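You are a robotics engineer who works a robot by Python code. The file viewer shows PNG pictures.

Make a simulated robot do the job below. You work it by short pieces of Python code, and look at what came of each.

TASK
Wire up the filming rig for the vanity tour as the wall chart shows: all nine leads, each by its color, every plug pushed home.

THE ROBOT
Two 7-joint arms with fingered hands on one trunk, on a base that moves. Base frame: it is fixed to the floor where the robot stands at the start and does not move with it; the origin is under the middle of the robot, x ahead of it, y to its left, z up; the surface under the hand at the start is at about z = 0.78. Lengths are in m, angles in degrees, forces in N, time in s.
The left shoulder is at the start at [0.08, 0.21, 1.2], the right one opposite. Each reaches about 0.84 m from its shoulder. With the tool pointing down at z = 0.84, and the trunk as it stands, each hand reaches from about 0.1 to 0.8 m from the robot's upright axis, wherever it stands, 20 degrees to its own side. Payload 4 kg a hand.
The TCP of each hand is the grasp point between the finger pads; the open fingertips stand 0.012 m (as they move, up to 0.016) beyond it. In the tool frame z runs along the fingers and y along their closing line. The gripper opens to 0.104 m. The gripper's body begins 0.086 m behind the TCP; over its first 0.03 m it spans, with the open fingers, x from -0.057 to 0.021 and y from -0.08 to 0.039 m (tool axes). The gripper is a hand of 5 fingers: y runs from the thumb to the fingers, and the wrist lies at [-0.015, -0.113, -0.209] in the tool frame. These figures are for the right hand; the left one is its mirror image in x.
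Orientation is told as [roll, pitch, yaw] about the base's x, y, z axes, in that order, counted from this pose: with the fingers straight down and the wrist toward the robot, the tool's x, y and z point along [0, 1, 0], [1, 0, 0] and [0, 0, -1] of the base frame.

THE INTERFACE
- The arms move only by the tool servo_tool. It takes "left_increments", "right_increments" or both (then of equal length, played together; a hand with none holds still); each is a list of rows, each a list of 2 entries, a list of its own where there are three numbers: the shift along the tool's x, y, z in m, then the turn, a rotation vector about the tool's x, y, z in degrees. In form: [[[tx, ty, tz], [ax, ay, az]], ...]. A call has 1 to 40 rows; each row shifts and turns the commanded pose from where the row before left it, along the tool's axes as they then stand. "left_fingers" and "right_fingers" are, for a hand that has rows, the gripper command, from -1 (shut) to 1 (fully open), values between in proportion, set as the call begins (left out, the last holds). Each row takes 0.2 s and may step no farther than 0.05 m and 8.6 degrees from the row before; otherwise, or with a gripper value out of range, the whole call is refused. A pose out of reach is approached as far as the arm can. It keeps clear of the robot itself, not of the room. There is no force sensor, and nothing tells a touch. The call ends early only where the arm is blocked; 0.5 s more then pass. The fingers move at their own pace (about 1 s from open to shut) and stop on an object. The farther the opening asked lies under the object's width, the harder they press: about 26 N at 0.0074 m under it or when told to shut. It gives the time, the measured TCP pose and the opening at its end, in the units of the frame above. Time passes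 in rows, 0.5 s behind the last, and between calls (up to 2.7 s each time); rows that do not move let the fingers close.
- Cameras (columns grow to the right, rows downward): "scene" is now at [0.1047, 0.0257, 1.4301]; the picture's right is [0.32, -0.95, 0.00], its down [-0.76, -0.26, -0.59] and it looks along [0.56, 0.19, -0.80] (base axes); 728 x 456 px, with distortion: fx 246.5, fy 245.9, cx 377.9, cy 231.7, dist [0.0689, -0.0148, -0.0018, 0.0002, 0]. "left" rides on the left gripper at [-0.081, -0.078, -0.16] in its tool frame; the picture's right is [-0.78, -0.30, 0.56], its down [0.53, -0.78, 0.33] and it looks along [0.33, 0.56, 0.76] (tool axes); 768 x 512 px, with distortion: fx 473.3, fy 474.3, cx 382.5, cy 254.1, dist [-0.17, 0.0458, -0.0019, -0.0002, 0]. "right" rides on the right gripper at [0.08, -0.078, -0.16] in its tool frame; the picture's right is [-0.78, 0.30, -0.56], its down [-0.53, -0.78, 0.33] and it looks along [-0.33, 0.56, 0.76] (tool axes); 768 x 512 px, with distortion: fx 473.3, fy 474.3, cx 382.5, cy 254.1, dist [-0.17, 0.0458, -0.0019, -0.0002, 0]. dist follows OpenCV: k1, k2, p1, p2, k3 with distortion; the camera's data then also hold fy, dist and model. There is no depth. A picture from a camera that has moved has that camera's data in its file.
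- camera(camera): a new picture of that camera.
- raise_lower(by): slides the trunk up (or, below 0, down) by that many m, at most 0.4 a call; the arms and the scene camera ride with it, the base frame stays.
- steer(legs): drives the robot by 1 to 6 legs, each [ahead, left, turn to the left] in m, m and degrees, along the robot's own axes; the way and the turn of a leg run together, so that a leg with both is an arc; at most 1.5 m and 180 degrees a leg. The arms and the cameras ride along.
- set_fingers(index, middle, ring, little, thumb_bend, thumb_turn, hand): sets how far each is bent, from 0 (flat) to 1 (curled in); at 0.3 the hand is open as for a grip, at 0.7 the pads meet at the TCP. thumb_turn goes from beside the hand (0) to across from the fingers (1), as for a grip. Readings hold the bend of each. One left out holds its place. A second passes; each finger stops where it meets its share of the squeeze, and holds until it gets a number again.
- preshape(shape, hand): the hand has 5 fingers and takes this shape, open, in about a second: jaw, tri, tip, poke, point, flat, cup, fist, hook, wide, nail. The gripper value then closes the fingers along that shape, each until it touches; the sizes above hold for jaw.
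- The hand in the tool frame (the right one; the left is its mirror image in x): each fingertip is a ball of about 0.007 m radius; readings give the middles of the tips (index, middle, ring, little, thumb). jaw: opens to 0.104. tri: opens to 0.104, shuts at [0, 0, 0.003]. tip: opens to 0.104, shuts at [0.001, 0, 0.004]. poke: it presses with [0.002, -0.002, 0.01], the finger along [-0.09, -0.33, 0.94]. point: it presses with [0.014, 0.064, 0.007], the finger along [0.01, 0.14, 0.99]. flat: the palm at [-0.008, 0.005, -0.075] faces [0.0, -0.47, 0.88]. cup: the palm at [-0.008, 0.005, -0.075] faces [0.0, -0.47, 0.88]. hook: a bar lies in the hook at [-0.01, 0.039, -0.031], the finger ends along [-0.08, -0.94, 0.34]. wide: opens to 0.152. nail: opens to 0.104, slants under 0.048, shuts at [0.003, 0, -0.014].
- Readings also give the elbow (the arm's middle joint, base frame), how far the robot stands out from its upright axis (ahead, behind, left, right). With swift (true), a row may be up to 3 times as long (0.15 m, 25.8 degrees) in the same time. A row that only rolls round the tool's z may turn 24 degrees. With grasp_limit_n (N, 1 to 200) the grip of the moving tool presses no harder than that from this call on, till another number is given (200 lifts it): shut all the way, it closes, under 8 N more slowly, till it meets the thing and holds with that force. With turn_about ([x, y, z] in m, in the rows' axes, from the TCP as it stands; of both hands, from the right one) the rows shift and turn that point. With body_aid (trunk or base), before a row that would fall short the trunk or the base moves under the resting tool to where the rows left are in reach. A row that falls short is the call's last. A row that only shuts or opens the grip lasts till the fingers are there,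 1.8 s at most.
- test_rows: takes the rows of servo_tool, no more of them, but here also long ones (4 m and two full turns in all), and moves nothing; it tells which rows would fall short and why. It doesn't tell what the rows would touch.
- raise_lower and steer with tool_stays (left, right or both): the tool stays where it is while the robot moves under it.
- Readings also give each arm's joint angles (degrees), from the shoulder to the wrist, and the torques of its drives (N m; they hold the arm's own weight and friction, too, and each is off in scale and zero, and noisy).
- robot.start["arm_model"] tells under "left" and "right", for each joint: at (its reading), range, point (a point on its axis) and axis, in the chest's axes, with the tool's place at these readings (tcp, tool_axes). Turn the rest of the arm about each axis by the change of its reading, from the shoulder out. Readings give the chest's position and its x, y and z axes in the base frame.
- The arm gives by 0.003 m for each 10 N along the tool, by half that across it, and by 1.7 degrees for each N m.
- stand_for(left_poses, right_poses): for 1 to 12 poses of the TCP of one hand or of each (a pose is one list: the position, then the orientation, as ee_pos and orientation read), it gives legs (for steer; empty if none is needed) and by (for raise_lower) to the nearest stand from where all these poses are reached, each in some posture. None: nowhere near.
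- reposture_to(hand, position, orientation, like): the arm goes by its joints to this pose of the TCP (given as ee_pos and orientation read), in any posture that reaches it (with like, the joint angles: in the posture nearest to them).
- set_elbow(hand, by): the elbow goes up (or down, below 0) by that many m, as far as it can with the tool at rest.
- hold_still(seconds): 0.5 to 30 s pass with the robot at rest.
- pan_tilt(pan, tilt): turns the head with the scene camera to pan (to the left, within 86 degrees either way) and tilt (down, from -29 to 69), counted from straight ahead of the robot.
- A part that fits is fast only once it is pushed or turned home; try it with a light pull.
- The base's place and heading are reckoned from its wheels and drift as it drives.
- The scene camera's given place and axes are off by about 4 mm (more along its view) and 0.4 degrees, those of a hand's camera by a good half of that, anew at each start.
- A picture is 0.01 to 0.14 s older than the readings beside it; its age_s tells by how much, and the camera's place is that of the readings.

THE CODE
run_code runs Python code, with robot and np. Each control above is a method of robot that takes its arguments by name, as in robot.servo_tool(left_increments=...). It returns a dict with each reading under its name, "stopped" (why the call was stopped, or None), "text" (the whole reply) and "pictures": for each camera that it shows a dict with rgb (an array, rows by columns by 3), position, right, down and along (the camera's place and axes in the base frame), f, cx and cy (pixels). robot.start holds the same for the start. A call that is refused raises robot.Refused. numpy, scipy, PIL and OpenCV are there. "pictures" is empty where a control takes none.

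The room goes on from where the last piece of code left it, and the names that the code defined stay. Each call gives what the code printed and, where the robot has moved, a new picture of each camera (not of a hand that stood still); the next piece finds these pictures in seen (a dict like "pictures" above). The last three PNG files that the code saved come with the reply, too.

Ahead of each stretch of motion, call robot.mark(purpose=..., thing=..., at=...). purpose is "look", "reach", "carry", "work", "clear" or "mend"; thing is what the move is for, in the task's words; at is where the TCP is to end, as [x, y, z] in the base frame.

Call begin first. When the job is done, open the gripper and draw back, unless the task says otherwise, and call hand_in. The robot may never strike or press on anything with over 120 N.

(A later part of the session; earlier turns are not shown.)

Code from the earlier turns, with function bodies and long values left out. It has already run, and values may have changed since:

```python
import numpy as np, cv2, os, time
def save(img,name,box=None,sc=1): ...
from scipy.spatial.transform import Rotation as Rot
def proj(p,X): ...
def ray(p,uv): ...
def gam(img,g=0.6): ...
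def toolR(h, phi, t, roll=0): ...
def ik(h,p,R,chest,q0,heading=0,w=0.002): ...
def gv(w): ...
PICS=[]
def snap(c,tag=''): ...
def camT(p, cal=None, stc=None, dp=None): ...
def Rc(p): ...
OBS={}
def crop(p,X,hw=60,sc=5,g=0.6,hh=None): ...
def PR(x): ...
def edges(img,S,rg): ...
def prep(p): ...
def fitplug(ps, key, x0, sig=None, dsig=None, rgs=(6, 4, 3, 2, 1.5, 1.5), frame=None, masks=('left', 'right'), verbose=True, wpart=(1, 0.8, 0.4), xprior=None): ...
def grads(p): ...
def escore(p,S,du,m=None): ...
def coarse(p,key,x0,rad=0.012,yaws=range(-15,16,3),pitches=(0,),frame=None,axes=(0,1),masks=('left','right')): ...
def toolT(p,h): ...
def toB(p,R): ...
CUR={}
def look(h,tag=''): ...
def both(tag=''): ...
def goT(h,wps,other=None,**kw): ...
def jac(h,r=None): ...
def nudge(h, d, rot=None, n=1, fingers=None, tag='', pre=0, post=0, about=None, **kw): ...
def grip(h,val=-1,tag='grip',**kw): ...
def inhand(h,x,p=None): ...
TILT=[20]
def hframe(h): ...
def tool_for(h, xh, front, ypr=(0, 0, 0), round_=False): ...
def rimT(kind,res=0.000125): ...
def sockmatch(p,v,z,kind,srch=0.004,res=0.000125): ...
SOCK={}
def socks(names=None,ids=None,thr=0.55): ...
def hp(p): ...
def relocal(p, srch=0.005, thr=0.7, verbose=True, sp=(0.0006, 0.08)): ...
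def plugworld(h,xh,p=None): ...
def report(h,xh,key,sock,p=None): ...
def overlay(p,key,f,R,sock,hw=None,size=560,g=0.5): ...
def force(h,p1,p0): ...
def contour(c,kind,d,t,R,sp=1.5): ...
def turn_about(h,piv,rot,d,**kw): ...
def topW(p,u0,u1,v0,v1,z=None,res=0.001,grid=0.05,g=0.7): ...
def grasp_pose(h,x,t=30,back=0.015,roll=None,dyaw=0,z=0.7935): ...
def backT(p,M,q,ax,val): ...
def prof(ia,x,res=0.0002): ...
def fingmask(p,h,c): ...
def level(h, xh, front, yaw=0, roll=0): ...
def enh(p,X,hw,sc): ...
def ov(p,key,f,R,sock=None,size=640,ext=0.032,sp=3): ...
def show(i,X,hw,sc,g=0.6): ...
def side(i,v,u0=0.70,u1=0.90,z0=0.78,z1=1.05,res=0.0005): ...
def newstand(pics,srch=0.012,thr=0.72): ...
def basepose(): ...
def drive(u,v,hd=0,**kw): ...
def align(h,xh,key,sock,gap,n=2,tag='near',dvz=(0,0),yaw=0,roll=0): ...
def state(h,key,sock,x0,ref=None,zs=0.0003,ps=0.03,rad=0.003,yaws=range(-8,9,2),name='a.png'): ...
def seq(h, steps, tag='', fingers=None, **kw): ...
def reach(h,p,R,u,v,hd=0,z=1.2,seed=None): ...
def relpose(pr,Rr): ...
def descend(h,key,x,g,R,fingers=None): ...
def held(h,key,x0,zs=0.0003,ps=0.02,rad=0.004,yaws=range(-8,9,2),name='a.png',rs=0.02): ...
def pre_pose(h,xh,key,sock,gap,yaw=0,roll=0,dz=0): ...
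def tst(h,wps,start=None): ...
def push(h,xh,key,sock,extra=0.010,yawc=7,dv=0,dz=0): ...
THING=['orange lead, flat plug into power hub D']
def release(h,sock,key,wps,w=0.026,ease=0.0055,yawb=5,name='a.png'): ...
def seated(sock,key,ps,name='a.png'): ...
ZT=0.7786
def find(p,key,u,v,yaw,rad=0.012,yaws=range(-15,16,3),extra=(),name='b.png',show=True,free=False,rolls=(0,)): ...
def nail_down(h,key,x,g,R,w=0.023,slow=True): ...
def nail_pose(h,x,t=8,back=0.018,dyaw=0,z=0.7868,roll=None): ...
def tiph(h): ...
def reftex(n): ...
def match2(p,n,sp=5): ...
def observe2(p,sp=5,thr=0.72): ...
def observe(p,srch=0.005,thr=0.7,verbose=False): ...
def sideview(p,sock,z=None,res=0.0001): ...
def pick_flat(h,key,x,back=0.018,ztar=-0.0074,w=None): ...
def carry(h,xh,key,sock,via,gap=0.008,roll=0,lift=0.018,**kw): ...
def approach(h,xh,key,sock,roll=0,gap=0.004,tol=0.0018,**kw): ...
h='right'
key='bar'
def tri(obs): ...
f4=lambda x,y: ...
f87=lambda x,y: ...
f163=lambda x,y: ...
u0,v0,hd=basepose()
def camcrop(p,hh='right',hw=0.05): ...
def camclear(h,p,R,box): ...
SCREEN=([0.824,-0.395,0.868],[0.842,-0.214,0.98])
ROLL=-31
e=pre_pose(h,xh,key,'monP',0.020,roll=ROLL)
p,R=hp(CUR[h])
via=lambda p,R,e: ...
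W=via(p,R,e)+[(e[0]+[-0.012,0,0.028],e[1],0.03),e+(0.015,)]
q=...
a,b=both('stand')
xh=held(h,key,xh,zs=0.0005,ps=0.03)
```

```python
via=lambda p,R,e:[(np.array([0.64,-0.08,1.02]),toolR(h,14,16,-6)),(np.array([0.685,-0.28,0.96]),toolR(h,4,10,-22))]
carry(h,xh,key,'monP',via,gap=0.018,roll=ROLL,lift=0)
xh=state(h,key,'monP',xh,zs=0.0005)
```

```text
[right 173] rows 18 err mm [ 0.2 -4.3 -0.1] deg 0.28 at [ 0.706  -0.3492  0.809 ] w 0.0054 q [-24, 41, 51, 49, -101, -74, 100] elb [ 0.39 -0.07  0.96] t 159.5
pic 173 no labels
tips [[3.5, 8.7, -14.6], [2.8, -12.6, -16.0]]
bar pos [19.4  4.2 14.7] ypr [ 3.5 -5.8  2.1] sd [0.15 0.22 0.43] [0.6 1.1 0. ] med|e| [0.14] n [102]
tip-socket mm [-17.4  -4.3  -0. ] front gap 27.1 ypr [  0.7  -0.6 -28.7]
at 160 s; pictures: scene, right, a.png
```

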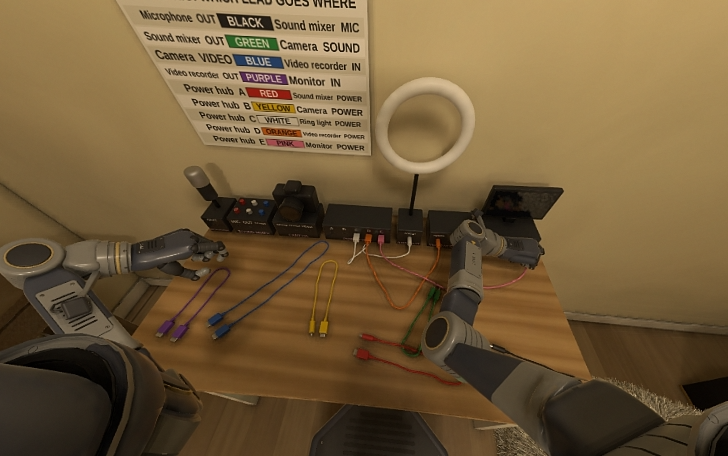

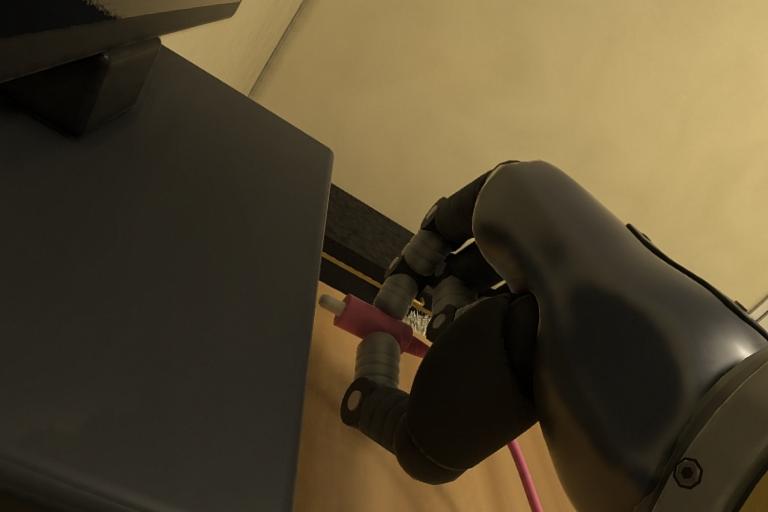

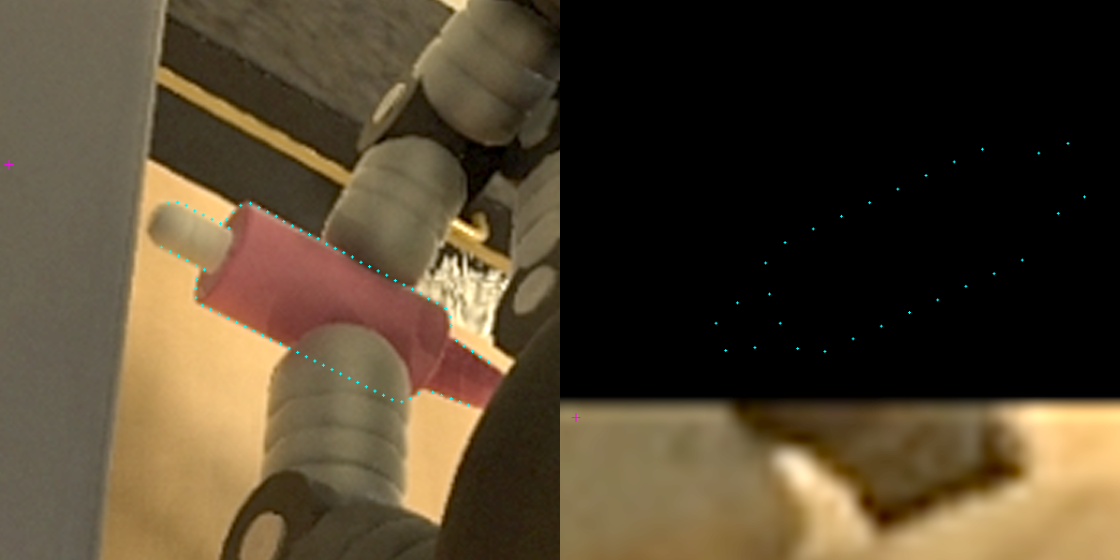

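```python
C0=np.array([0.754,-0.3805,0.856]);L=[]
for p in PICS:
    if p['cam']=='scene' or not OBS.get(p['id']): continue
    c=camT(p);uv=proj(c,C0)[0];d=np.linalg.norm(C0-c['position'])
    if 20<uv[0]<748 and 20<uv[1]<492 and (C0-c['position'])@c['along']>0 and fingmask(p,p['cam'],c)[int(uv[1]),int(uv[0])]==0: L.append((round(d,3),p['id'],p['cam'],len(OBS[p['id']]),c['position'].round(2).tolist()))
L.sort();print(L[:30])
ids=[]
for l in L:
    if all(np.linalg.norm(np.array(l[4])-camT(PICS[j])['position'])>0.04 for j in ids): ids.append(l[1])
ids=ids[:5]+[173];print(ids)
ims=[]
for i in ids:
    p=PICS[i];c=camT(p);d=np.linalg.norm(C0-c['position']);hw=int(0.03*c['f']/d)
    im,M=crop(p,C0,hw,max(2,200//hw),0.5);im=im.copy();q=M@np.r_[proj(c,C0)[0],1];cv2.drawMarker(im,(int(q[0]),int(q[1])),(0,255,255),0,6,1)
    ims.append(cv2.resize(im,(400,400)))
while len(ims)<6: ims.append(ims[0]*0)
save(np.vstack([np.hstack(ims[:3]),np.hstack(ims[3:6])]),'a.png')
```

```text
[(np.float64(0.366), 97, 'right', 5, [0.63, -0.13, 1.09]), (np.float64(0.371), 86, 'right', 11, [0.42, -0.39, 1.01]), (np.float64(0.372), 68, 'right', 11, [0.42, -0.39, 1.01]), (np.float64(0.372), 70, 'right', 9, [0.42, -0.39, 1.01]), (np.float64(0.372), 72, 'right', 10, [0.42, -0.39, 1.01]), (np.float64(0.372), 76, 'right', 10, [0.42, -0.39, 1.01]), (np.float64(0.372), 78, 'right', 9, [0.42, -0.39, 1.01]), (np.float64(0.372), 80, 'right', 10, [0.42, -0.39, 1.01]), (np.float64(0.372), 82, 'right', 11, [0.41, -0.39, 1.01]), (np.float64(0.405), 89, 'right', 9, [0.45, -0.16, 1.01]), (np.float64(0.462), 135, 'right', 8, [0.65, 0.02, 1.06]), (np.float64(0.544), 3, 'right', 16, [0.23, -0.35, 1.01]), (np.float64(0.587), 2, 'right', 11, [0.52, -0.04, 1.27]), (np.float64(0.657), 171, 'right', 11, [0.55, 0.16, 1.16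])]
[97, 86, 89, 135, 3, 173]
at 160 s; pictures: a.png
```

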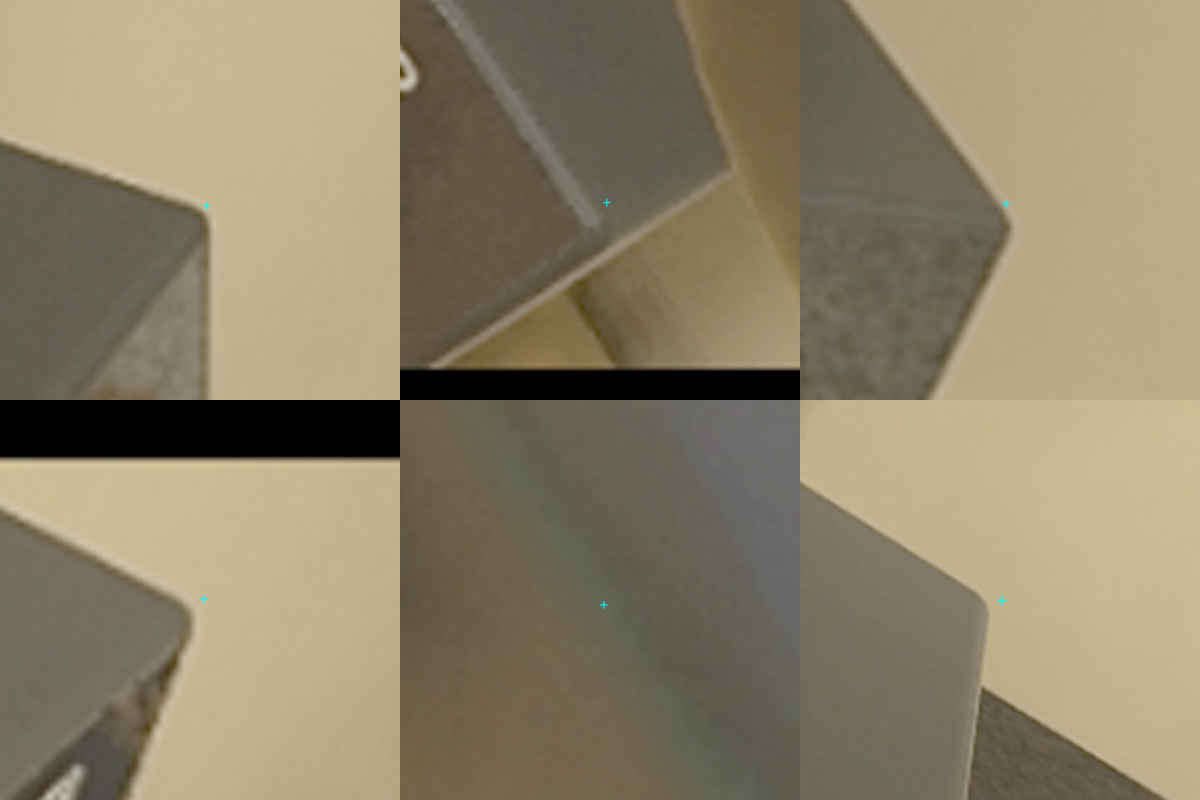

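```python
for p in PICS:
    if p['cam']=='right' and p['r']['right_shape']=='nail' and p['r']['right_width']<0.012 and 'mate' in p:
        t=np.array(p['r']['right_fingertips'])[[0,4]]*1e3;m=p['mate']
        print(p['id'],p['tag'],hp(p)[0].round(3),t.round(1).tolist(),'mate',camT(m)['position'].round(2),len(OBS.get(m['id'],{})),len(OBS.get(p['id'],{})))
save(topW(snap('scene'),0.30,0.80,-0.42,0.30,res=0.0008),'a.png')
```

```text
117 grip [ 0.643 -0.149  0.772] [[4.7, 10.0, -14.3], [3.1, -12.9, -16.6]] mate [0.39 0.73 1.06] 0 0
119 pre [ 0.699 -0.091  0.804] [[3.0, 10.1, -13.1], [3.1, -12.9, -16.6]] mate [0.39 0.73 1.06] 9 5
121 near [ 0.722 -0.089  0.803] [[3.0, 10.1, -13.1], [3.1, -12.9, -16.6]] mate [0.39 0.73 1.06] 11 0
123 push [ 0.739 -0.091  0.803] [[7.1, 7.2, -14.4], [0.9, -11.8, -15.6]] mate [0.39 0.73 1.06] 11 0
125 slide [ 0.73  -0.09   0.804] [[4.1, 9.3, -14.4], [4.7, -12.0, -14.9]] mate [0.39 0.73 1.06] 11 0
127 level [ 0.729 -0.089  0.809] [[3.7, 10.3, -12.6], [2.8, -12.9, -14.9]] mate [0.39 0.73 1.06] 0 0
129 grip [ 0.727 -0.087  0.81 ] [[4.6, 9.2, -13.4], [3.7, -12.0, -15.7]] mate [0.39 0.73 1.06] 11 0
131 push [ 0.739 -0.089  0.805] [[4.2, 8.0, -12.8], [-1.0, -11.1, -16.9]] mate [0.39 0.73 1.06] 11 0
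133 ease [ 0.739 -0.089  0.807] [[4.2, 8.0, -12.8], [-1.0, -11.1, -16.9]] mate [0.39 0.73 1.06] 0 0
160 grip [0.625 0.408 0.773] [[2.4, 9.8, -13.7], [2.4, -14.5, -14.8]] mate [0.39 0.73 1.06] 0 2
162 lift [0.627 0.41  0.797] [[3.1, 10.3, -13.4], [2.4, -14.5, -14.8]] mate [0.39 0.73 1.06] 0 2
165 look [0.626 0.41  0.797] [[3.1, 10.3, -13.4], [2.4, -14.5, -14.8]] mate [0.39 0.73 1.06] 0 0
167 grip [0.627 0.409 0.797] [[3.5, 8.7, -14.6], [3.5, -12.0, -16.8]] mate [0.39 0.73 1.06] 0 2
169 up [0.558 0.296 0.99 ] [[3.5, 8.7, -14.6], [2.8, -12.6, -16.0]] mate [0.39 0.73 1.06] 0 0
171 stand [0.558 0.079 0.99 ] [[3.5, 8.7, -14.6], [2.8, -12.6, -16.0]] mate [0.39 0.52 1.06] 13 11
173 pre [ 0.706 -0.349  0.809] [[3.5, 8.7, -14.6], [2.8, -12.6, -16.0]] mate [0.39 0.51 1.06] 12 0
at 160 s; pictures: a.png
```

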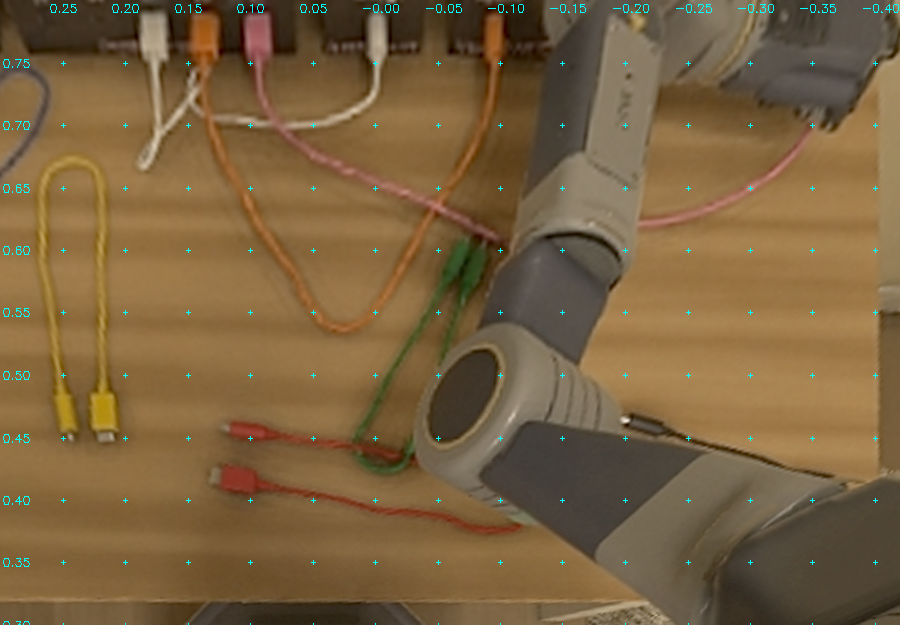

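```python
ims=[]
for i in (119,121,129):
    p=PICS[i];m=p['mate']
    x0=coarse(p,key,[0.017,0.003,0.012,0,0,0],rad=0.008,yaws=range(-10,11,2),frame=hframe(h))
    print(i,'single');x1,_,im=fitplug([p],key,x0,sig=[.005,.005,.005,.3,.1,.02],rgs=(2,1.5,1.2),frame=hframe(h))
    f,Rp=plugworld(h,x1,p)
    ims.append(np.vstack([ov(p,key,f,Rp,size=400),ov(m,key,f,Rp,size=400,sp=2)]))
    print(i,'stereo');x2,_,im=fitplug([p,m],key,x1,sig=[.005,.005,.005,.3,.1,.02],rgs=(2,1.5,1.2),frame=lambda _:hframe(h)(p))
print('now');x1,_,im=fitplug([CUR[h]],key,xh,sig=[.005,.005,.005,.3,.1,.02],rgs=(2,1.5,1.2),frame=hframe(h))
x1,_,im=fitplug([PICS[171]],key,xh,sig=[.005,.005,.005,.3,.1,.02],rgs=(2,1.5,1.2),frame=hframe(h))
x1,_,im=fitplug([PICS[158]],key,xh,sig=[.005,.005,.005,.3,.1,.02],rgs=(3,2,1.5,1.2),frame=hframe(h))
save(np.hstack(ims),'a.png')
```

```text
119 single
bar pos [19.4  2.5 12.7] ypr [0.4 0.8 0. ] sd [0.32 0.69 1.4 ] [1.4 2.7 0. ] med|e| [0.25] n [114]
119 stereo
Traceback (most recent call last):
  File "code117", line 9, in <module>
    print(i,'stereo');x2,_,im=fitplug([p,m],key,x1,sig=[.005,.005,.005,.3,.1,.02],rgs=(2,1.5,1.2),frame=lambda _:hframe(h)(p))
                              ~~~~~~~^^^^^^^^^^^^^^^^^^^^^^^^^^^^^^^^^^^^^^^^^^^^^^^^^^^^^^^^^^^^^^^^^^^^^^^^^^^^^^^^^^^^^^^^^
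  File "code21", line 86, in fitplug
    off,st=edges(prep(p),S,rg);w=np.clip((st-1.5)/6,0,1)*np.array(wpart)[S[:,0].astype(int)]
           ~~~~~^^^^^^^^^^^^^^
  File "code21", line 64, in edges
    g=cv2.GaussianBlur(g.astype(np.float32),(5,1),1.0,sigmaY=1e-3)
cv2.error: OpenCV(4.12.0) /io/opencv/modules/imgproc/src/smooth.dispatch.cpp:618: error: (-215:Assertion failed) !_src.empty() in function 'GaussianBlur'
at 160 s; pictures: none, as the robot has not moved
```

```python
for i in (117,160,119,121,123,129,131,167,171,173):
    p=PICS[i];t=np.array(p['r']['right_fingertips'])[[0,4]];R0=toolR(h,0,8);tf=t@R0.T
    x0=coarse(p,key,[0.017,0.003,0.012,0,0,0],rad=0.008,yaws=range(-10,11,2),frame=hframe(h))
    x1,_,im=fitplug([p],key,x0,sig=[.005,.005,.005,.3,.1,.02],rgs=(2,1.5,1.2),frame=hframe(h),verbose=False)
    f,Rp=plugworld(h,x1,p);c=camT(p)['position'];mid=f-Rp[:,0]*(x1[0]-tf[:,0].mean());d=(c-mid)/np.linalg.norm(c-mid);tp,F=hframe(h)(p)
    s_=''
    if i in (117,160): k=(0.7850-mid[2])/d[2];s_='table: k %.1f'%(k*1e3)+str((F.T@(mid+k*d-tp)*1e3).round(1))
    if i in (123,131):
        d2=(c-f)/np.linalg.norm(c-f);k=(SOCK['recP']-f)[1:]@d2[1:]/(d2[1:]@d2[1:]);s_='sock: k %.1f'%(k*1e3)+str((F.T@(mid+k*d-tp)*1e3).round(1))+' miss '+str(((f+k*d2-SOCK['recP'])*1e3).round(1))
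    print(i,p['tag'],'tips F',(tf*1e3).round(1).tolist(),'mid',(tf.mean(0)*1e3).round(1),'| fit at pinch',(F.T@(mid-tp)*1e3).round(1),np.degrees(x1[3:5]).round(1),s_)
```

```text
117 grip tips F [[2.7, -10.0, 14.8], [0.8, 12.9, 16.9]] mid [ 1.7  1.5 15.8] | fit at pinch [ 1.7  2.7 14.7] [ 0.1 -2.2] table: k -1.5[ 1.3  2.1 13.4]
160 grip tips F [[0.5, -9.8, 13.9], [0.3, 14.5, 15.0]] mid [ 0.4  2.4 14.4] | fit at pinch [ 0.5  3.8 14.3] [ 4.1 -6. ] table: k -2.8[-0.3  2.6 12. ]
119 pre tips F [[1.1, -10.1, 13.4], [0.8, 12.9, 16.9]] mid [ 1.   1.4 15.1] | fit at pinch [ 1.   2.3 13. ] [0.4 0.8] 
121 near tips F [[1.1, -10.1, 13.4], [0.8, 12.9, 16.9]] mid [ 1.   1.4 15.1] | fit at pinch [ 1.1  2.9 14.3] [ 3.6 -5.4] 
123 push tips F [[5.0, -7.2, 15.2], [-1.3, 11.8, 15.6]] mid [ 1.9  2.3 15.4] | fit at pinch [ 2.  -1.2 12.2] [-7.5 -0.1] sock: k 4.5[ 3.3  0.8 16. ] miss [-2.1 -5.2  1.6]
129 grip tips F [[2.7, -9.2, 13.9], [1.5, 12.0, 16.1]] mid [ 2.1  1.4 15. ] | fit at pinch [ 2.1 -0.5  4.8] [ 2.7 -0. ] 
131 push tips F [[2.4, -8.0, 13.3], [-3.3, 11.1, 16.6]] mid [-0.5  1.6 14.9] | fit at pinch [-0.3  1.7 11.8] [ 7.9 -0.1] sock: k 1.6[ 0.2  2.4 13.2] miss [ 0.7  0.4 -0.1]
167 grip tips F [[1.4, -8.7, 14.9], [1.1, 12.0, 17.1]] mid [ 1.3  1.7 16. ] | fit at pinch [ 1.4  3.9 15.5] [ 2.8 -5.8] 
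171 stand tips F [[1.4, -8.7, 14.9], [0.5, 12.6, 16.2]] mid [ 1.   2.  15.6] | fit at pinch [ 1.   2.3 11.3] [ 2.5 -2.7] 
173 pre tips F [[1.4, -8.7, 14.9], [0.5, 12.6, 16.2]] mid [ 1.   2.  15.6] | fit at pinch [ 1.1  3.  12.5] [ 3.2 -5. ]
at 160 s; pictures: none, as the robot has not moved
```

```python
def heldn(h,key,x0,p=None,dy=0.0005,pitch=-1.0,name='a.png',sock=None,rad=0.003):
    p=p or CUR[h];t=np.array(p['r'][h+'_fingertips'])[[0,4]];tf=(t@toolR(h,0,TILT[0]).T).mean(0);sg=1 if h=='right' else -1
    x=np.array(x0,float);x[4]=np.radians(pitch)
    x=coarse(p,key,x,rad=rad,yaws=range(-8,9,2),frame=hframe(h))
    for it in range(3):
        x,_,im=fitplug([p],key,x,sig=[.005,.005,.0001,.3,.004,.02],rgs=(2,1.5,1.2),frame=hframe(h),verbose=it==2,xprior=np.r_[x[:4],np.radians(pitch),x[5]])
        if it==2: break
        mid=x[:3]-PR(x)[:,0]*(x[0]-tf[0]);tp,F=hframe(h)(p);c=F.T@(camT(p)['position']-tp);d=(c-mid)/np.linalg.norm(c-mid)
        k=(tf[1]+sg*dy-mid[1])/d[1];x[:3]+=k*d
    print('  pinch at',(mid*1e3).round(1),'tips mid',(tf*1e3).round(1))
    f,R=plugworld(h,x,p)
    if sock: report(h,x,key,sock,p)
    if name: save(ov(p,key,f,R,sock,size=480),name)
    return x
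xh=heldn(h,key,xh,sock='monP')
def edgepts(p,A,B,n=24,rg=14):
    c=camT(p);P=A+(B-A)*np.linspace(0,1,n)[:,None];uv=proj(c,P);t=uv[-1]-uv[0];t/=np.linalg.norm(t);nn=np.array([-t[1],t[0]]);g=p['rgb'].astype(np.float32).sum(2);out=[]
    for q in uv:
        if not(rg<q[0]<767-rg and rg<q[1]<511-rg): continue
        s_=np.arange(-rg,rg+.01,0.25);pr=cv2.remap(g,(q[0]+s_*nn[0]).astype(np.float32)[None],(q[1]+s_*nn[1]).astype(np.float32)[None],cv2.INTER_LINEAR)[0]
        d=abs(np.gradient(cv2.GaussianBlur(pr[None],(9,1),2)[0]));i=d.argmax();w=d[max(0,i-5):i+6];out.append(q+nn*(s_[max(0,i-5):i+6]@w/w.sum()))
    return np.array(out)
for i in (97,89,135,171,173):
    p=PICS[i];c=camT(p);uv=edgepts(p,np.array([0.765,-0.3805,0.854]),np.array([0.815,-0.3805,0.854]),rg=12 if i==173 else 6)
    if len(uv)<3: continue
    D=ray(c,uv);D=D[:,1:]/np.linalg.norm(D[:,1:],axis=1,keepdims=True);ax=np.array([-0.3805+0.003,0.8536-0.003]);w=ax-c['position'][1:]
    dist=D[:,0]*w[1]-D[:,1]*w[0];print(i,'elev',np.degrees(np.arcsin(-D[:,1].mean())).round(1),'dist to axis',np.percentile(dist*1e3,[20,50,80]).round(2))
p=PICS[173];c=camT(p);uv=edgepts(p,np.array([0.754,-0.28,0.853]),np.array([0.754,-0.32,0.853]),rg=16)
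D=ray(c,uv)[:,[0,2]];D/=np.linalg.norm(D,axis=1,keepdims=True);w=np.array([0.757,0.8506])-c['position'][[0,2]];print('front',np.percentile((D[:,0]*w[1]-D[:,1]*w[0])*1e3,[20,50,80]).round(2))
```

```text
bar pos [19.1  2.9 11.7] ypr [ 1.4 -1.   2.1] sd [0.09 0.07 0.1 ] [0.3 0.2 0. ] med|e| [0.16] n [103]
  pinch at [ 1.   2.5 11.5] tips mid [ 1.   2.  15.6]
tip-socket mm [-18.1  -7.7  -2.3] front gap 27.8 ypr [ -3.6   2.5 -28.9]
97 elev 42.9 dist to axis [5.31 5.34 5.4 ]
89 elev 36.0 dist to axis [5.34 5.39 5.41]
135 elev 27.2 dist to axis [4.67 4.68 4.72]
171 elev 29.6 dist to axis [4.82 4.85 4.94]
173 elev 16.5 dist to axis [5.24 5.26 5.29]
front [3.39 3.5  3.54]
at 160 s; pictures: a.png
```

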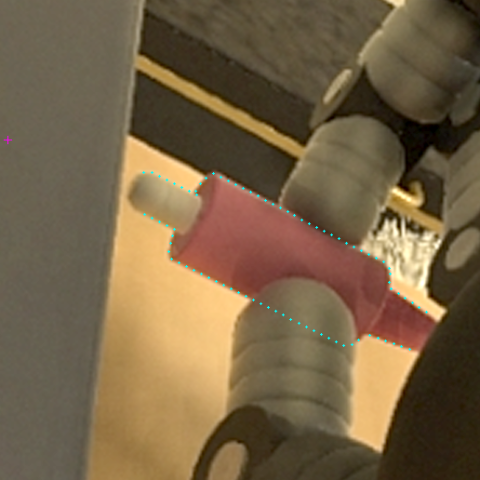

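```python
robot.mark(purpose="work",thing=THING[0],at=toB(SOCK['monP']+[-0.019,-0.008,-0.01],np.eye(3))[0].tolist())
align(h,xh,key,'monP',0.005,n=3,roll=-29);
print('clear',camclear(h,*hp(CUR[h]),SCREEN))
report(h,xh,key,'monP');f,Rp=plugworld(h,xh);save(ov(CUR[h],key,f,Rp,'monP',size=560),'a.png')
print(np.array(CUR[h]['r']['right_fingertips'])[[0,4]]*1e3)
```

```text
align by mm [13.9  6.1  0.8] rot [ 1.9 -2.5  3.6]
[right 176] moved mm [12.4  7.3  0.1] turn [ 2.  -2.8  3.4] at [ 0.7184 -0.342   0.8091] w 0.0054 tq [-0.62, 9.4, -3.71, 6.92, -1.18, 0.15, 0.05] t 160.5
clear 0.029553983136536847
tip-socket mm [-6.5  1.1 -0.5] front gap 16.2 ypr [ -0.2  -0.3 -26.7]
[[  3.5   8.7 -14.6]
 [  2.8 -12.6 -16. ]]
at 161 s; pictures: scene, right, a.png
```

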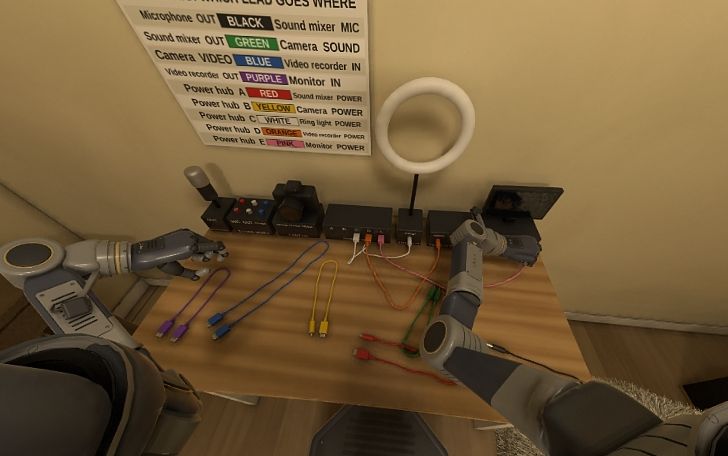

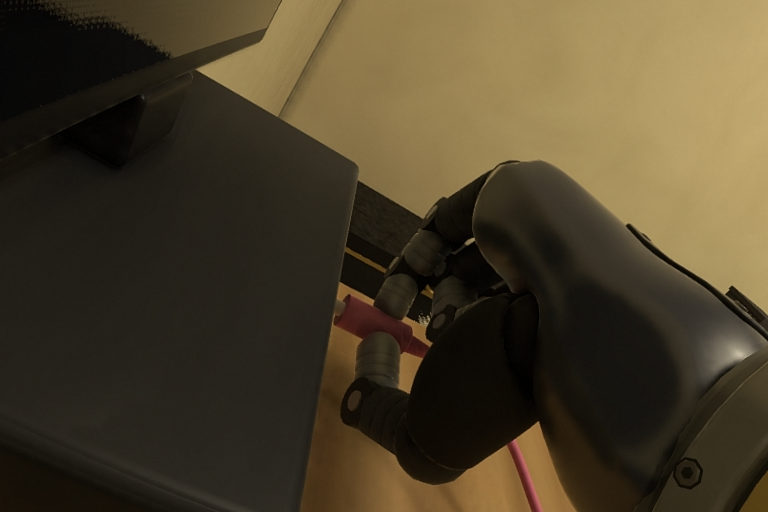

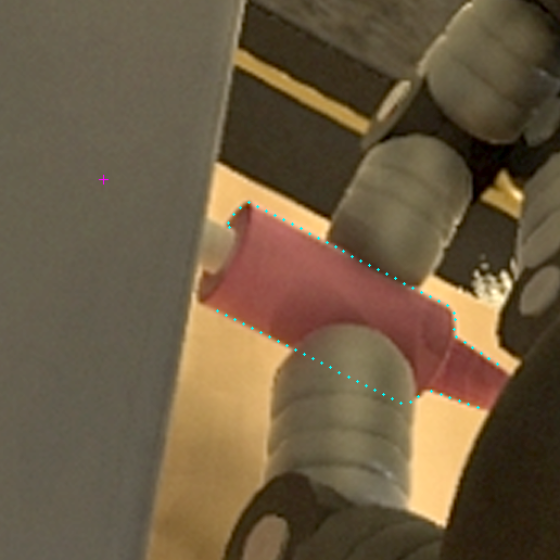

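```python
REF=push(h,xh,key,'monP',extra=0.009,yawc=3)
force(h,CUR[h],REF);print('clear',camclear(h,*hp(CUR[h]),SCREEN))
report(h,xh,key,'monP');f,Rp=plugworld(h,xh)
print(np.array(CUR[h]['r']['right_fingertips'])[[0,4]]*1e3)
save(np.hstack([ov(CUR[h],key,f,Rp,'monP',size=560),ov(CUR[h],key,SOCK['monP'],np.eye(3),'monP',size=560)]),'a.png')
```

```text
tip-socket mm [-6.5  1.1 -0.5] front gap 16.2 ypr [ -0.2  -0.3 -26.7]
[right 178] asked [24.8  0.7  0.7] moved [17.4 -2.5  1.1] turn [-0.4  0.7 -3.7] at [ 0.7358 -0.3445  0.8103] w 0.0055 t 162.6
force on plug (u,v,z) [12.2  2.   2.2] resid [ 1.    0.8  -0.86 -1.16 -0.01 -0.1  -0.12]
clear 0.00648704888931767
tip-socket mm [11.4 -3.2  0.2] front gap -1.7 ypr [ -3.9   0.4 -27.1]
[[  3.5   8.7 -14.6]
 [  0.8 -12.3 -16.2]]
at 163 s; pictures: scene, right, a.png
```

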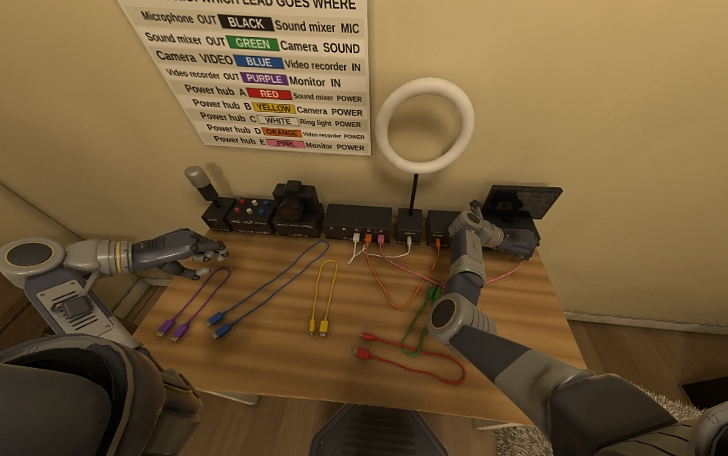

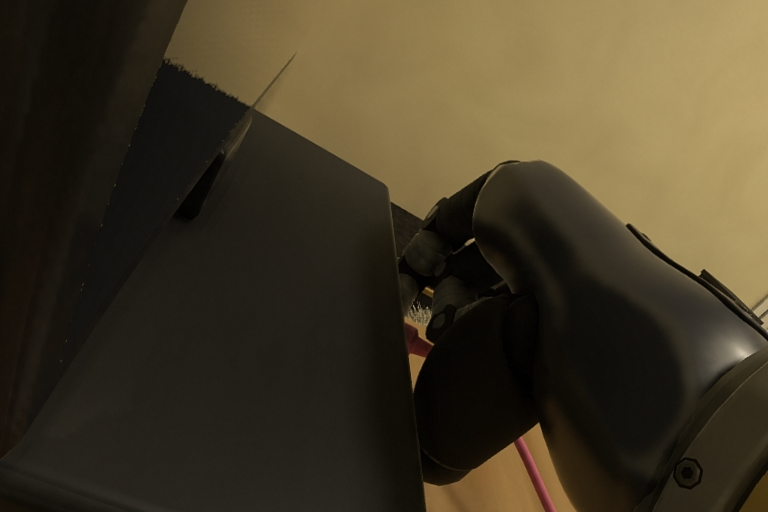

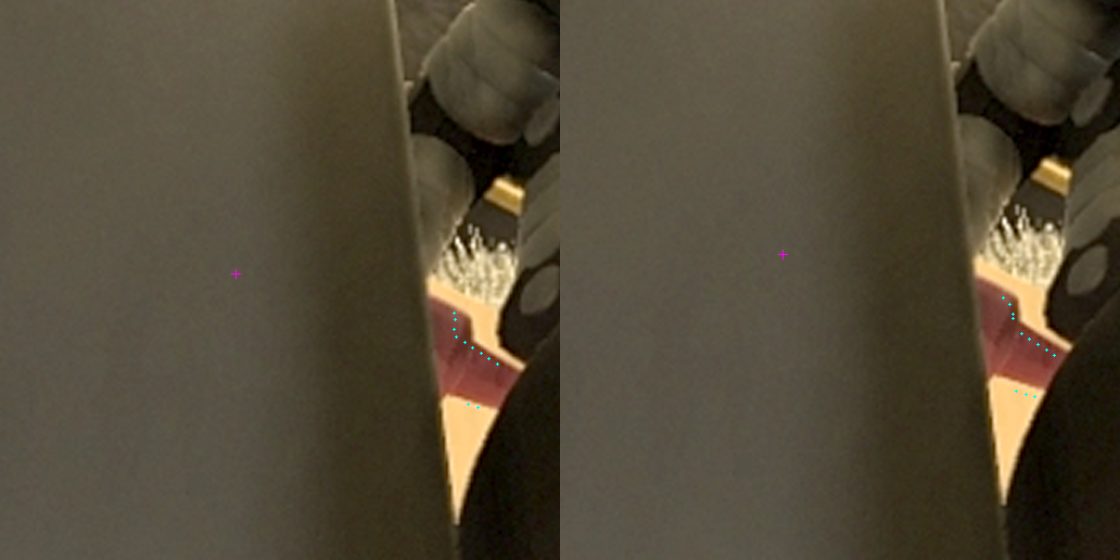

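```python
seq(h,[([-0.0115,0,0],[0,0,3],3,SOCK['monP'])],tag='pull')
force(h,CUR[h],REF);report(h,xh,key,'monP');f,Rp=plugworld(h,xh)
print(np.array(CUR[h]['r']['right_fingertips'])[[0,4]]*1e3)
save(np.hstack([ov(CUR[h],key,f,Rp,'monP',size=560),ov(CUR[h],key,SOCK['monP'],np.eye(3),'monP',size=560)]),'a.png')
```

```text
[right 180] asked [-11.   -0.9   0. ] moved [-2.2  0.4 -0.1] turn [ 0.2 -0.1  3.4] at [ 0.7336 -0.3441  0.8102] w 0.0054 t 163.7
force on plug (u,v,z) [-1.8  3.1  1.5] resid [ 0.25  0.63  0.09 -0.29 -0.   -0.03 -0.04]
tip-socket mm [ 8.8 -1.1  0.3] front gap 0.9 ypr [ -0.5   0.3 -26.8]
[[  3.5   8.7 -14.6]
 [  3.  -11.5 -15.3]]
at 164 s; pictures: scene, right, a.png
```

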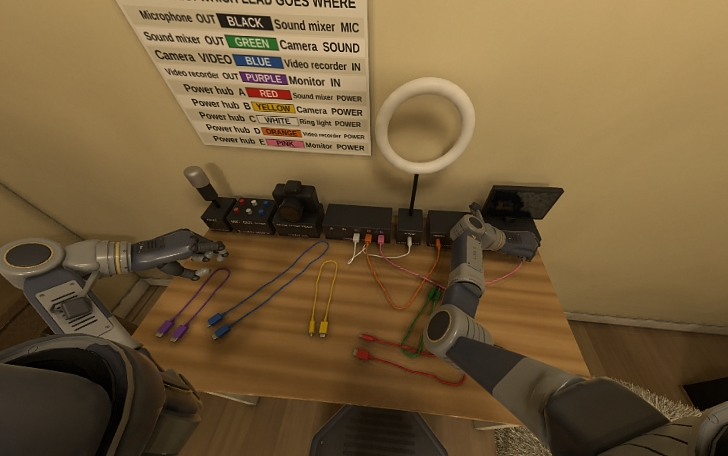

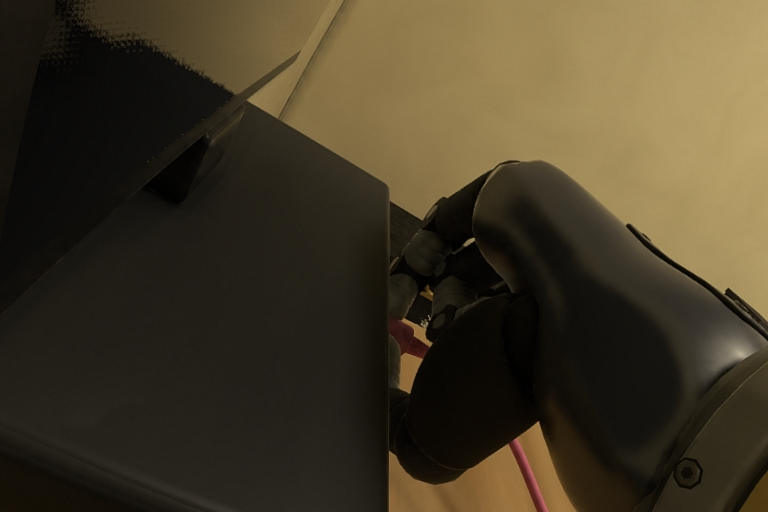

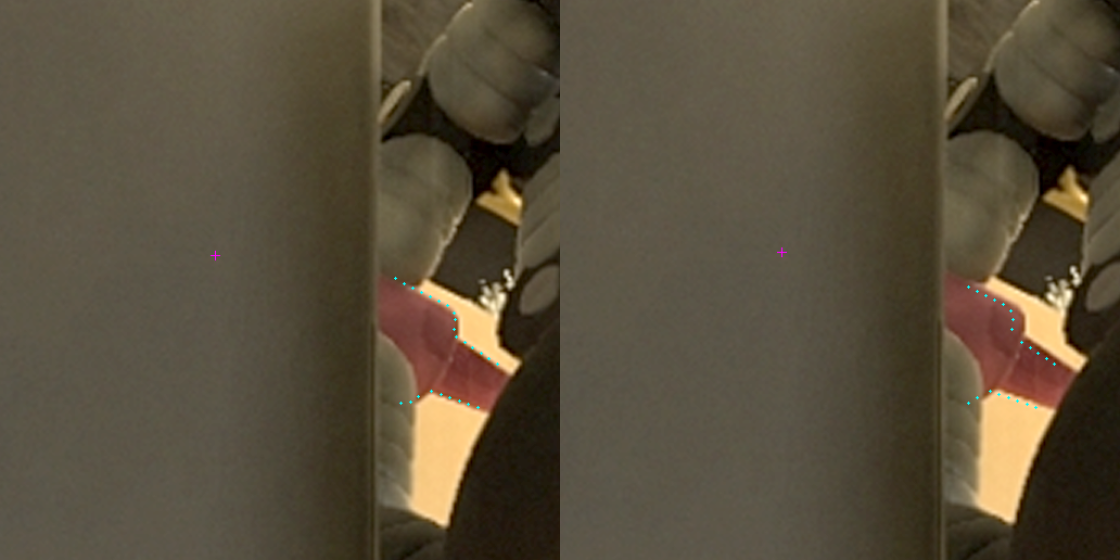

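```python
def release(h,sock,key,wps,w=0.026,ease=0,yawb=5,name='a.png',roll=0,**kw):
    sg=1 if h=='left' else -1
    if ease: seq(h,[([-ease,0,0],[0,0,-sg*yawb],2,SOCK[sock])],tag='ease')
    up=np.array([0,-np.sin(np.radians(roll)),np.cos(np.radians(roll))])
    p,R=hp(CUR[h]);W=[(p+0.0008*up,R,0.0003),(p+[-0.007,0,0]+0.028*up,R,0.012)]+wps(p,R)
    robot.mark(purpose="clear",thing=THING[0].split(' into')[0],at=toB(W[-1][0],np.eye(3))[0].tolist())
    r=goT(h,W,fingers=gv(w),tag='off',**kw)
    return seated(sock,key,[CUR[h]],name)
release(h,'monP',key,lambda p,R:[(np.array([0.675,-0.29,0.86]),toolR(h,0,16,-18)),(np.array([0.63,-0.23,0.865]),toolR(h,0,24,-4))],w=0.030,roll=-29)
s=snap('scene');save(topW(s,0.36,0.80,-0.42,0.20,res=0.0007),'b.png')
```

```text
[right 182] rows 11 err mm [-2.4  1.5 -0.9] deg 0.43 at [ 0.6276 -0.2285  0.8641] w 0.03 q [-67, 23, 69, 103, -60, -80, 85] elb [ 0.26 -0.05  0.92] t 167.2
bar pos [ 753.9 -335.3  818.5] ypr [-2.  -0.4  0. ] sd [0.32 0.23 0.24] [1.4 1.5 0. ] med|e| [0.12] n [74]
SEATED monP 753.9 labels [2]
at 167 s; pictures: scene, right, a.png, b.png
```

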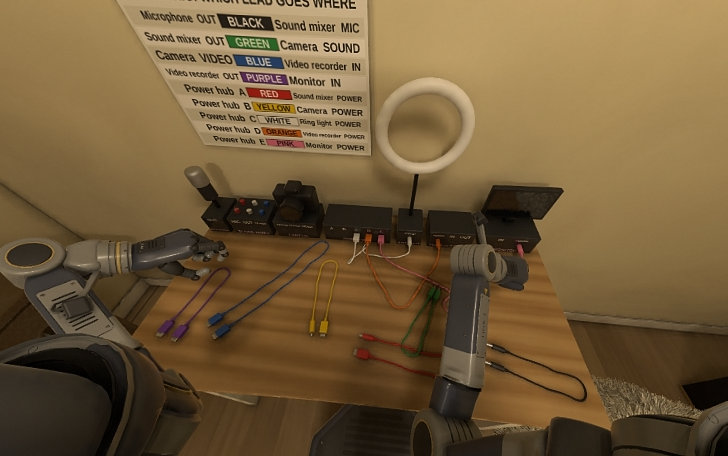

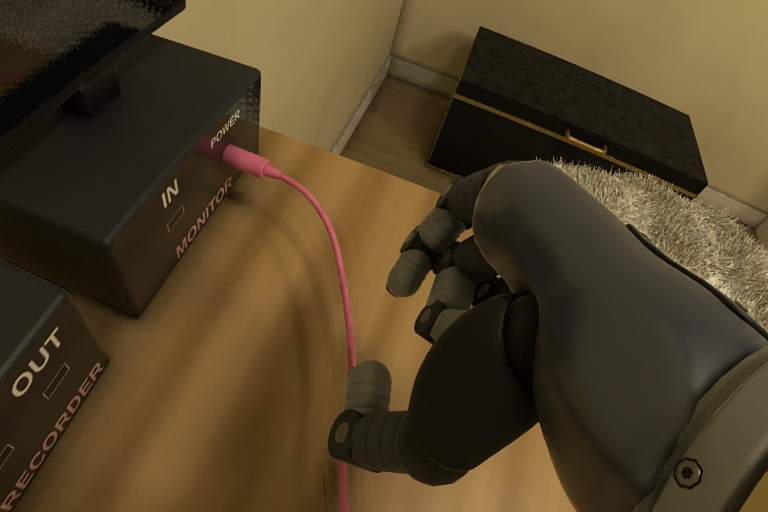

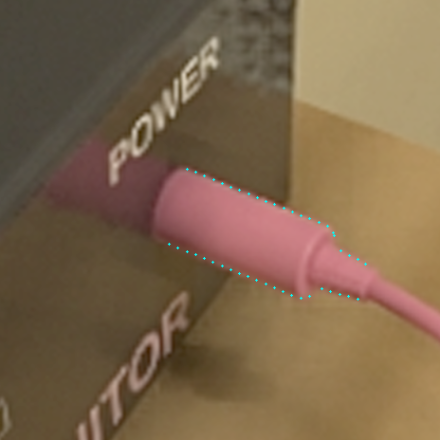

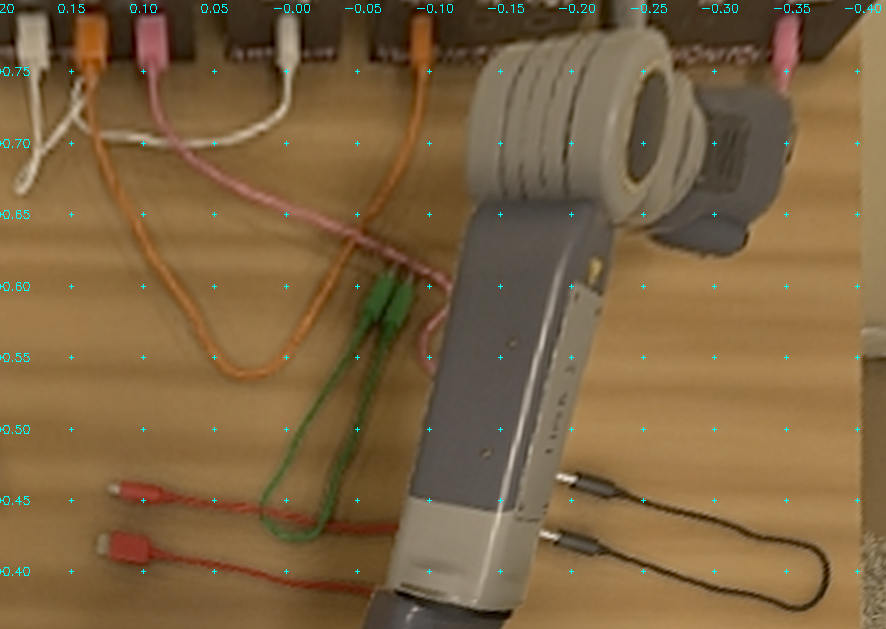

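```python
a=CUR['left'];relocal(a)
save(gam(a['rgb'],0.7),'a.png',box=(520,0,768,130),sc=4)
save(topW(a,0.38,0.72,-0.25,0.12,res=0.0005),'b.png')
save(topW(PICS[171],0.38,0.72,-0.25,0.12,res=0.0005),'c.png')
```

```text
pic 181 left labels 13 shift mm [ 0.1 -0.  -0.1] rot [-0.06 -0.    0.09] res 0.34
at 167 s; pictures: a.png, b.png, c.png
```

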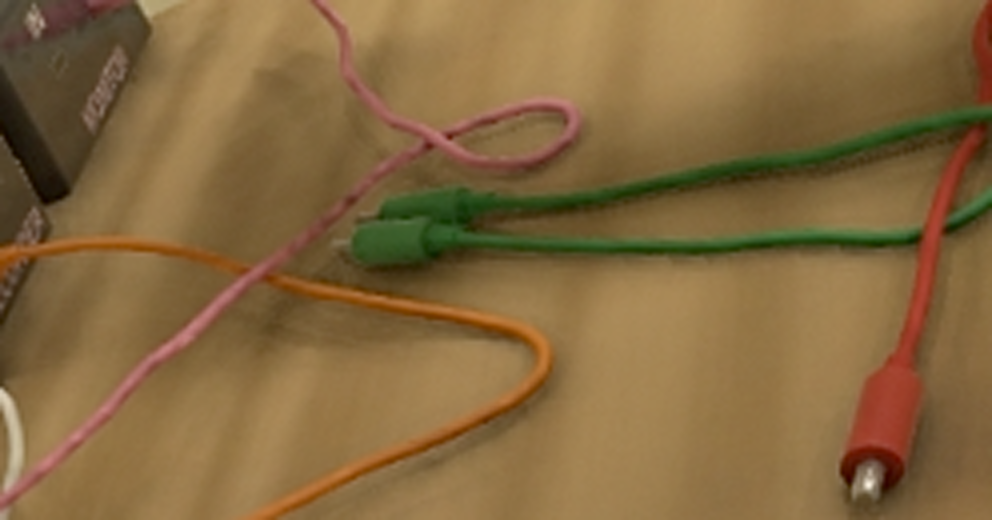

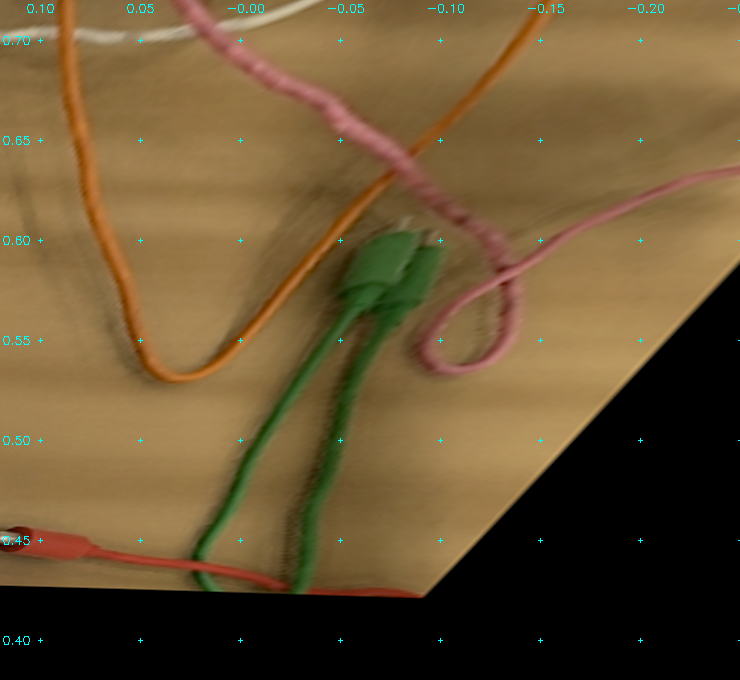

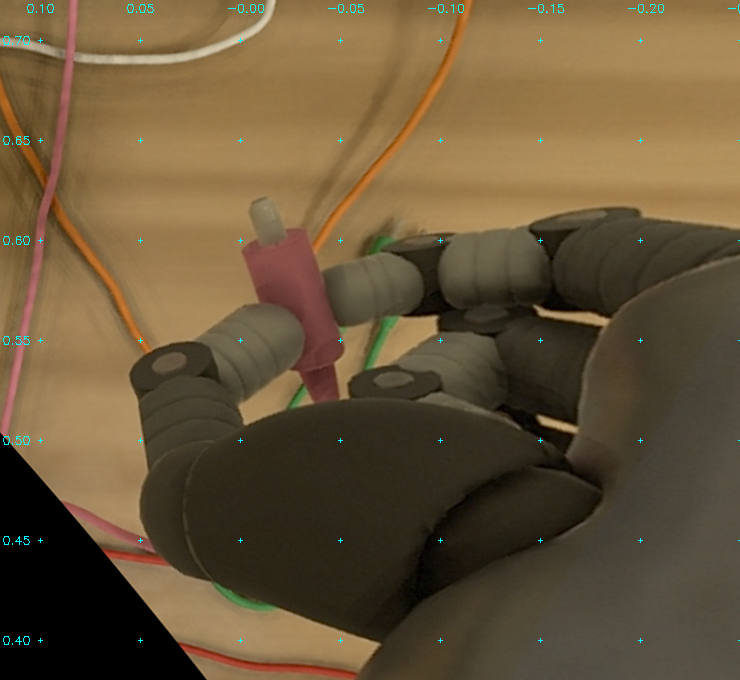

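```python
pl,Rl=hp(CUR['left']);print(pl,Rot.from_matrix(Rl@toolR('left',0,8).T).as_euler('ZYX',degrees=True),CUR['left']['r']['left_joint angles'])
print({k:[ (j['range']) for j in v['joints']] if isinstance(v,dict) and 'joints' in v else type(v) for k,v in robot.start['arm_model'].items()})
u0,v0,hd=basepose()
Rh=toolR('left',-27,8,2.5);A0=np.array([0.588,-0.068,ZT+0.011])
gh=A0+[0,0,0.035]-Rh@[0,-0.032,0.003]
WL=[(np.array([0.56,0.22,0.91]),toolR('left',-45,20,0)),(gh,Rh)]
WR=[(np.array([0.56,-0.42,0.90]),toolR('right',-10,22,15))]
goT('left',WL,other=WR,test=True)
q=np.array(CUR['left']['r']['left_joint angles'])
for w in WL+[(gh+[-0.093,0.065,-0.03],Rh),(np.array([0.495,-0.003,0.7725]),Rh),(np.array([0.495,-0.003,0.7725]),toolR('left',-60,8)),(np.array([0.495,-0.003,0.7725]),toolR('left',10,8))]:
    o=ik('left',w[0],w[1],np.array([u0,v0,1.2]),q,heading=hd);q=o[0];print(w[0].round(3),q.round(0),round(o[1],4),round(o[3]))
```

```text
[0.531  0.4484 0.946 ] [-140.2551    5.3315   25.587 ] [73.9, 34.1, -19.8, 83.2, 82.2, -115.3, -71.4]
{'left': <class 'dict'>, 'right': <class 'dict'>}
21 every row is in reach
left fingertips at the last pose, as now bent (base frame): [[0.609, 0.047, 0.843], [0.586, 0.027, 0.874], [0.568, 0.03, 0.878], [0.555, 0.033, 0.884], [0.594, 0.007, 0.842]]
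right fingertips at the last pose, as now bent (base frame): [[0.597, -0.381, 0.906], [0.575, -0.362, 0.94], [0.558, -0.358, 0.941], [0.545, -0.356, 0.944], [0.599, -0.338, 0.919]]
[0.56 0.22 0.91] [ 37.  -2. -54. 129. -25. -92.  59.] 0.0 18
[ 0.602 -0.039  0.829] [ -46.   42.  -18.   57.  -27. -112.  116.] 0.0 3
[0.509 0.026 0.799] [ -82.   22.   28.   83.  -52. -110.  106.] 0.0 5
[ 0.495 -0.003  0.772] [ -81.   24.   24.   75.  -49. -108.  114.] 0.0 7
[ 0.495 -0.003  0.772] [-55.   9.  -9.  92. -36. -95.  92.] 0.0 20
[ 0.495 -0.003  0.772] [ -91.   62.   95.   58. -101.  -92.  135.] 0.0 16
at 167 s; pictures: scene
```

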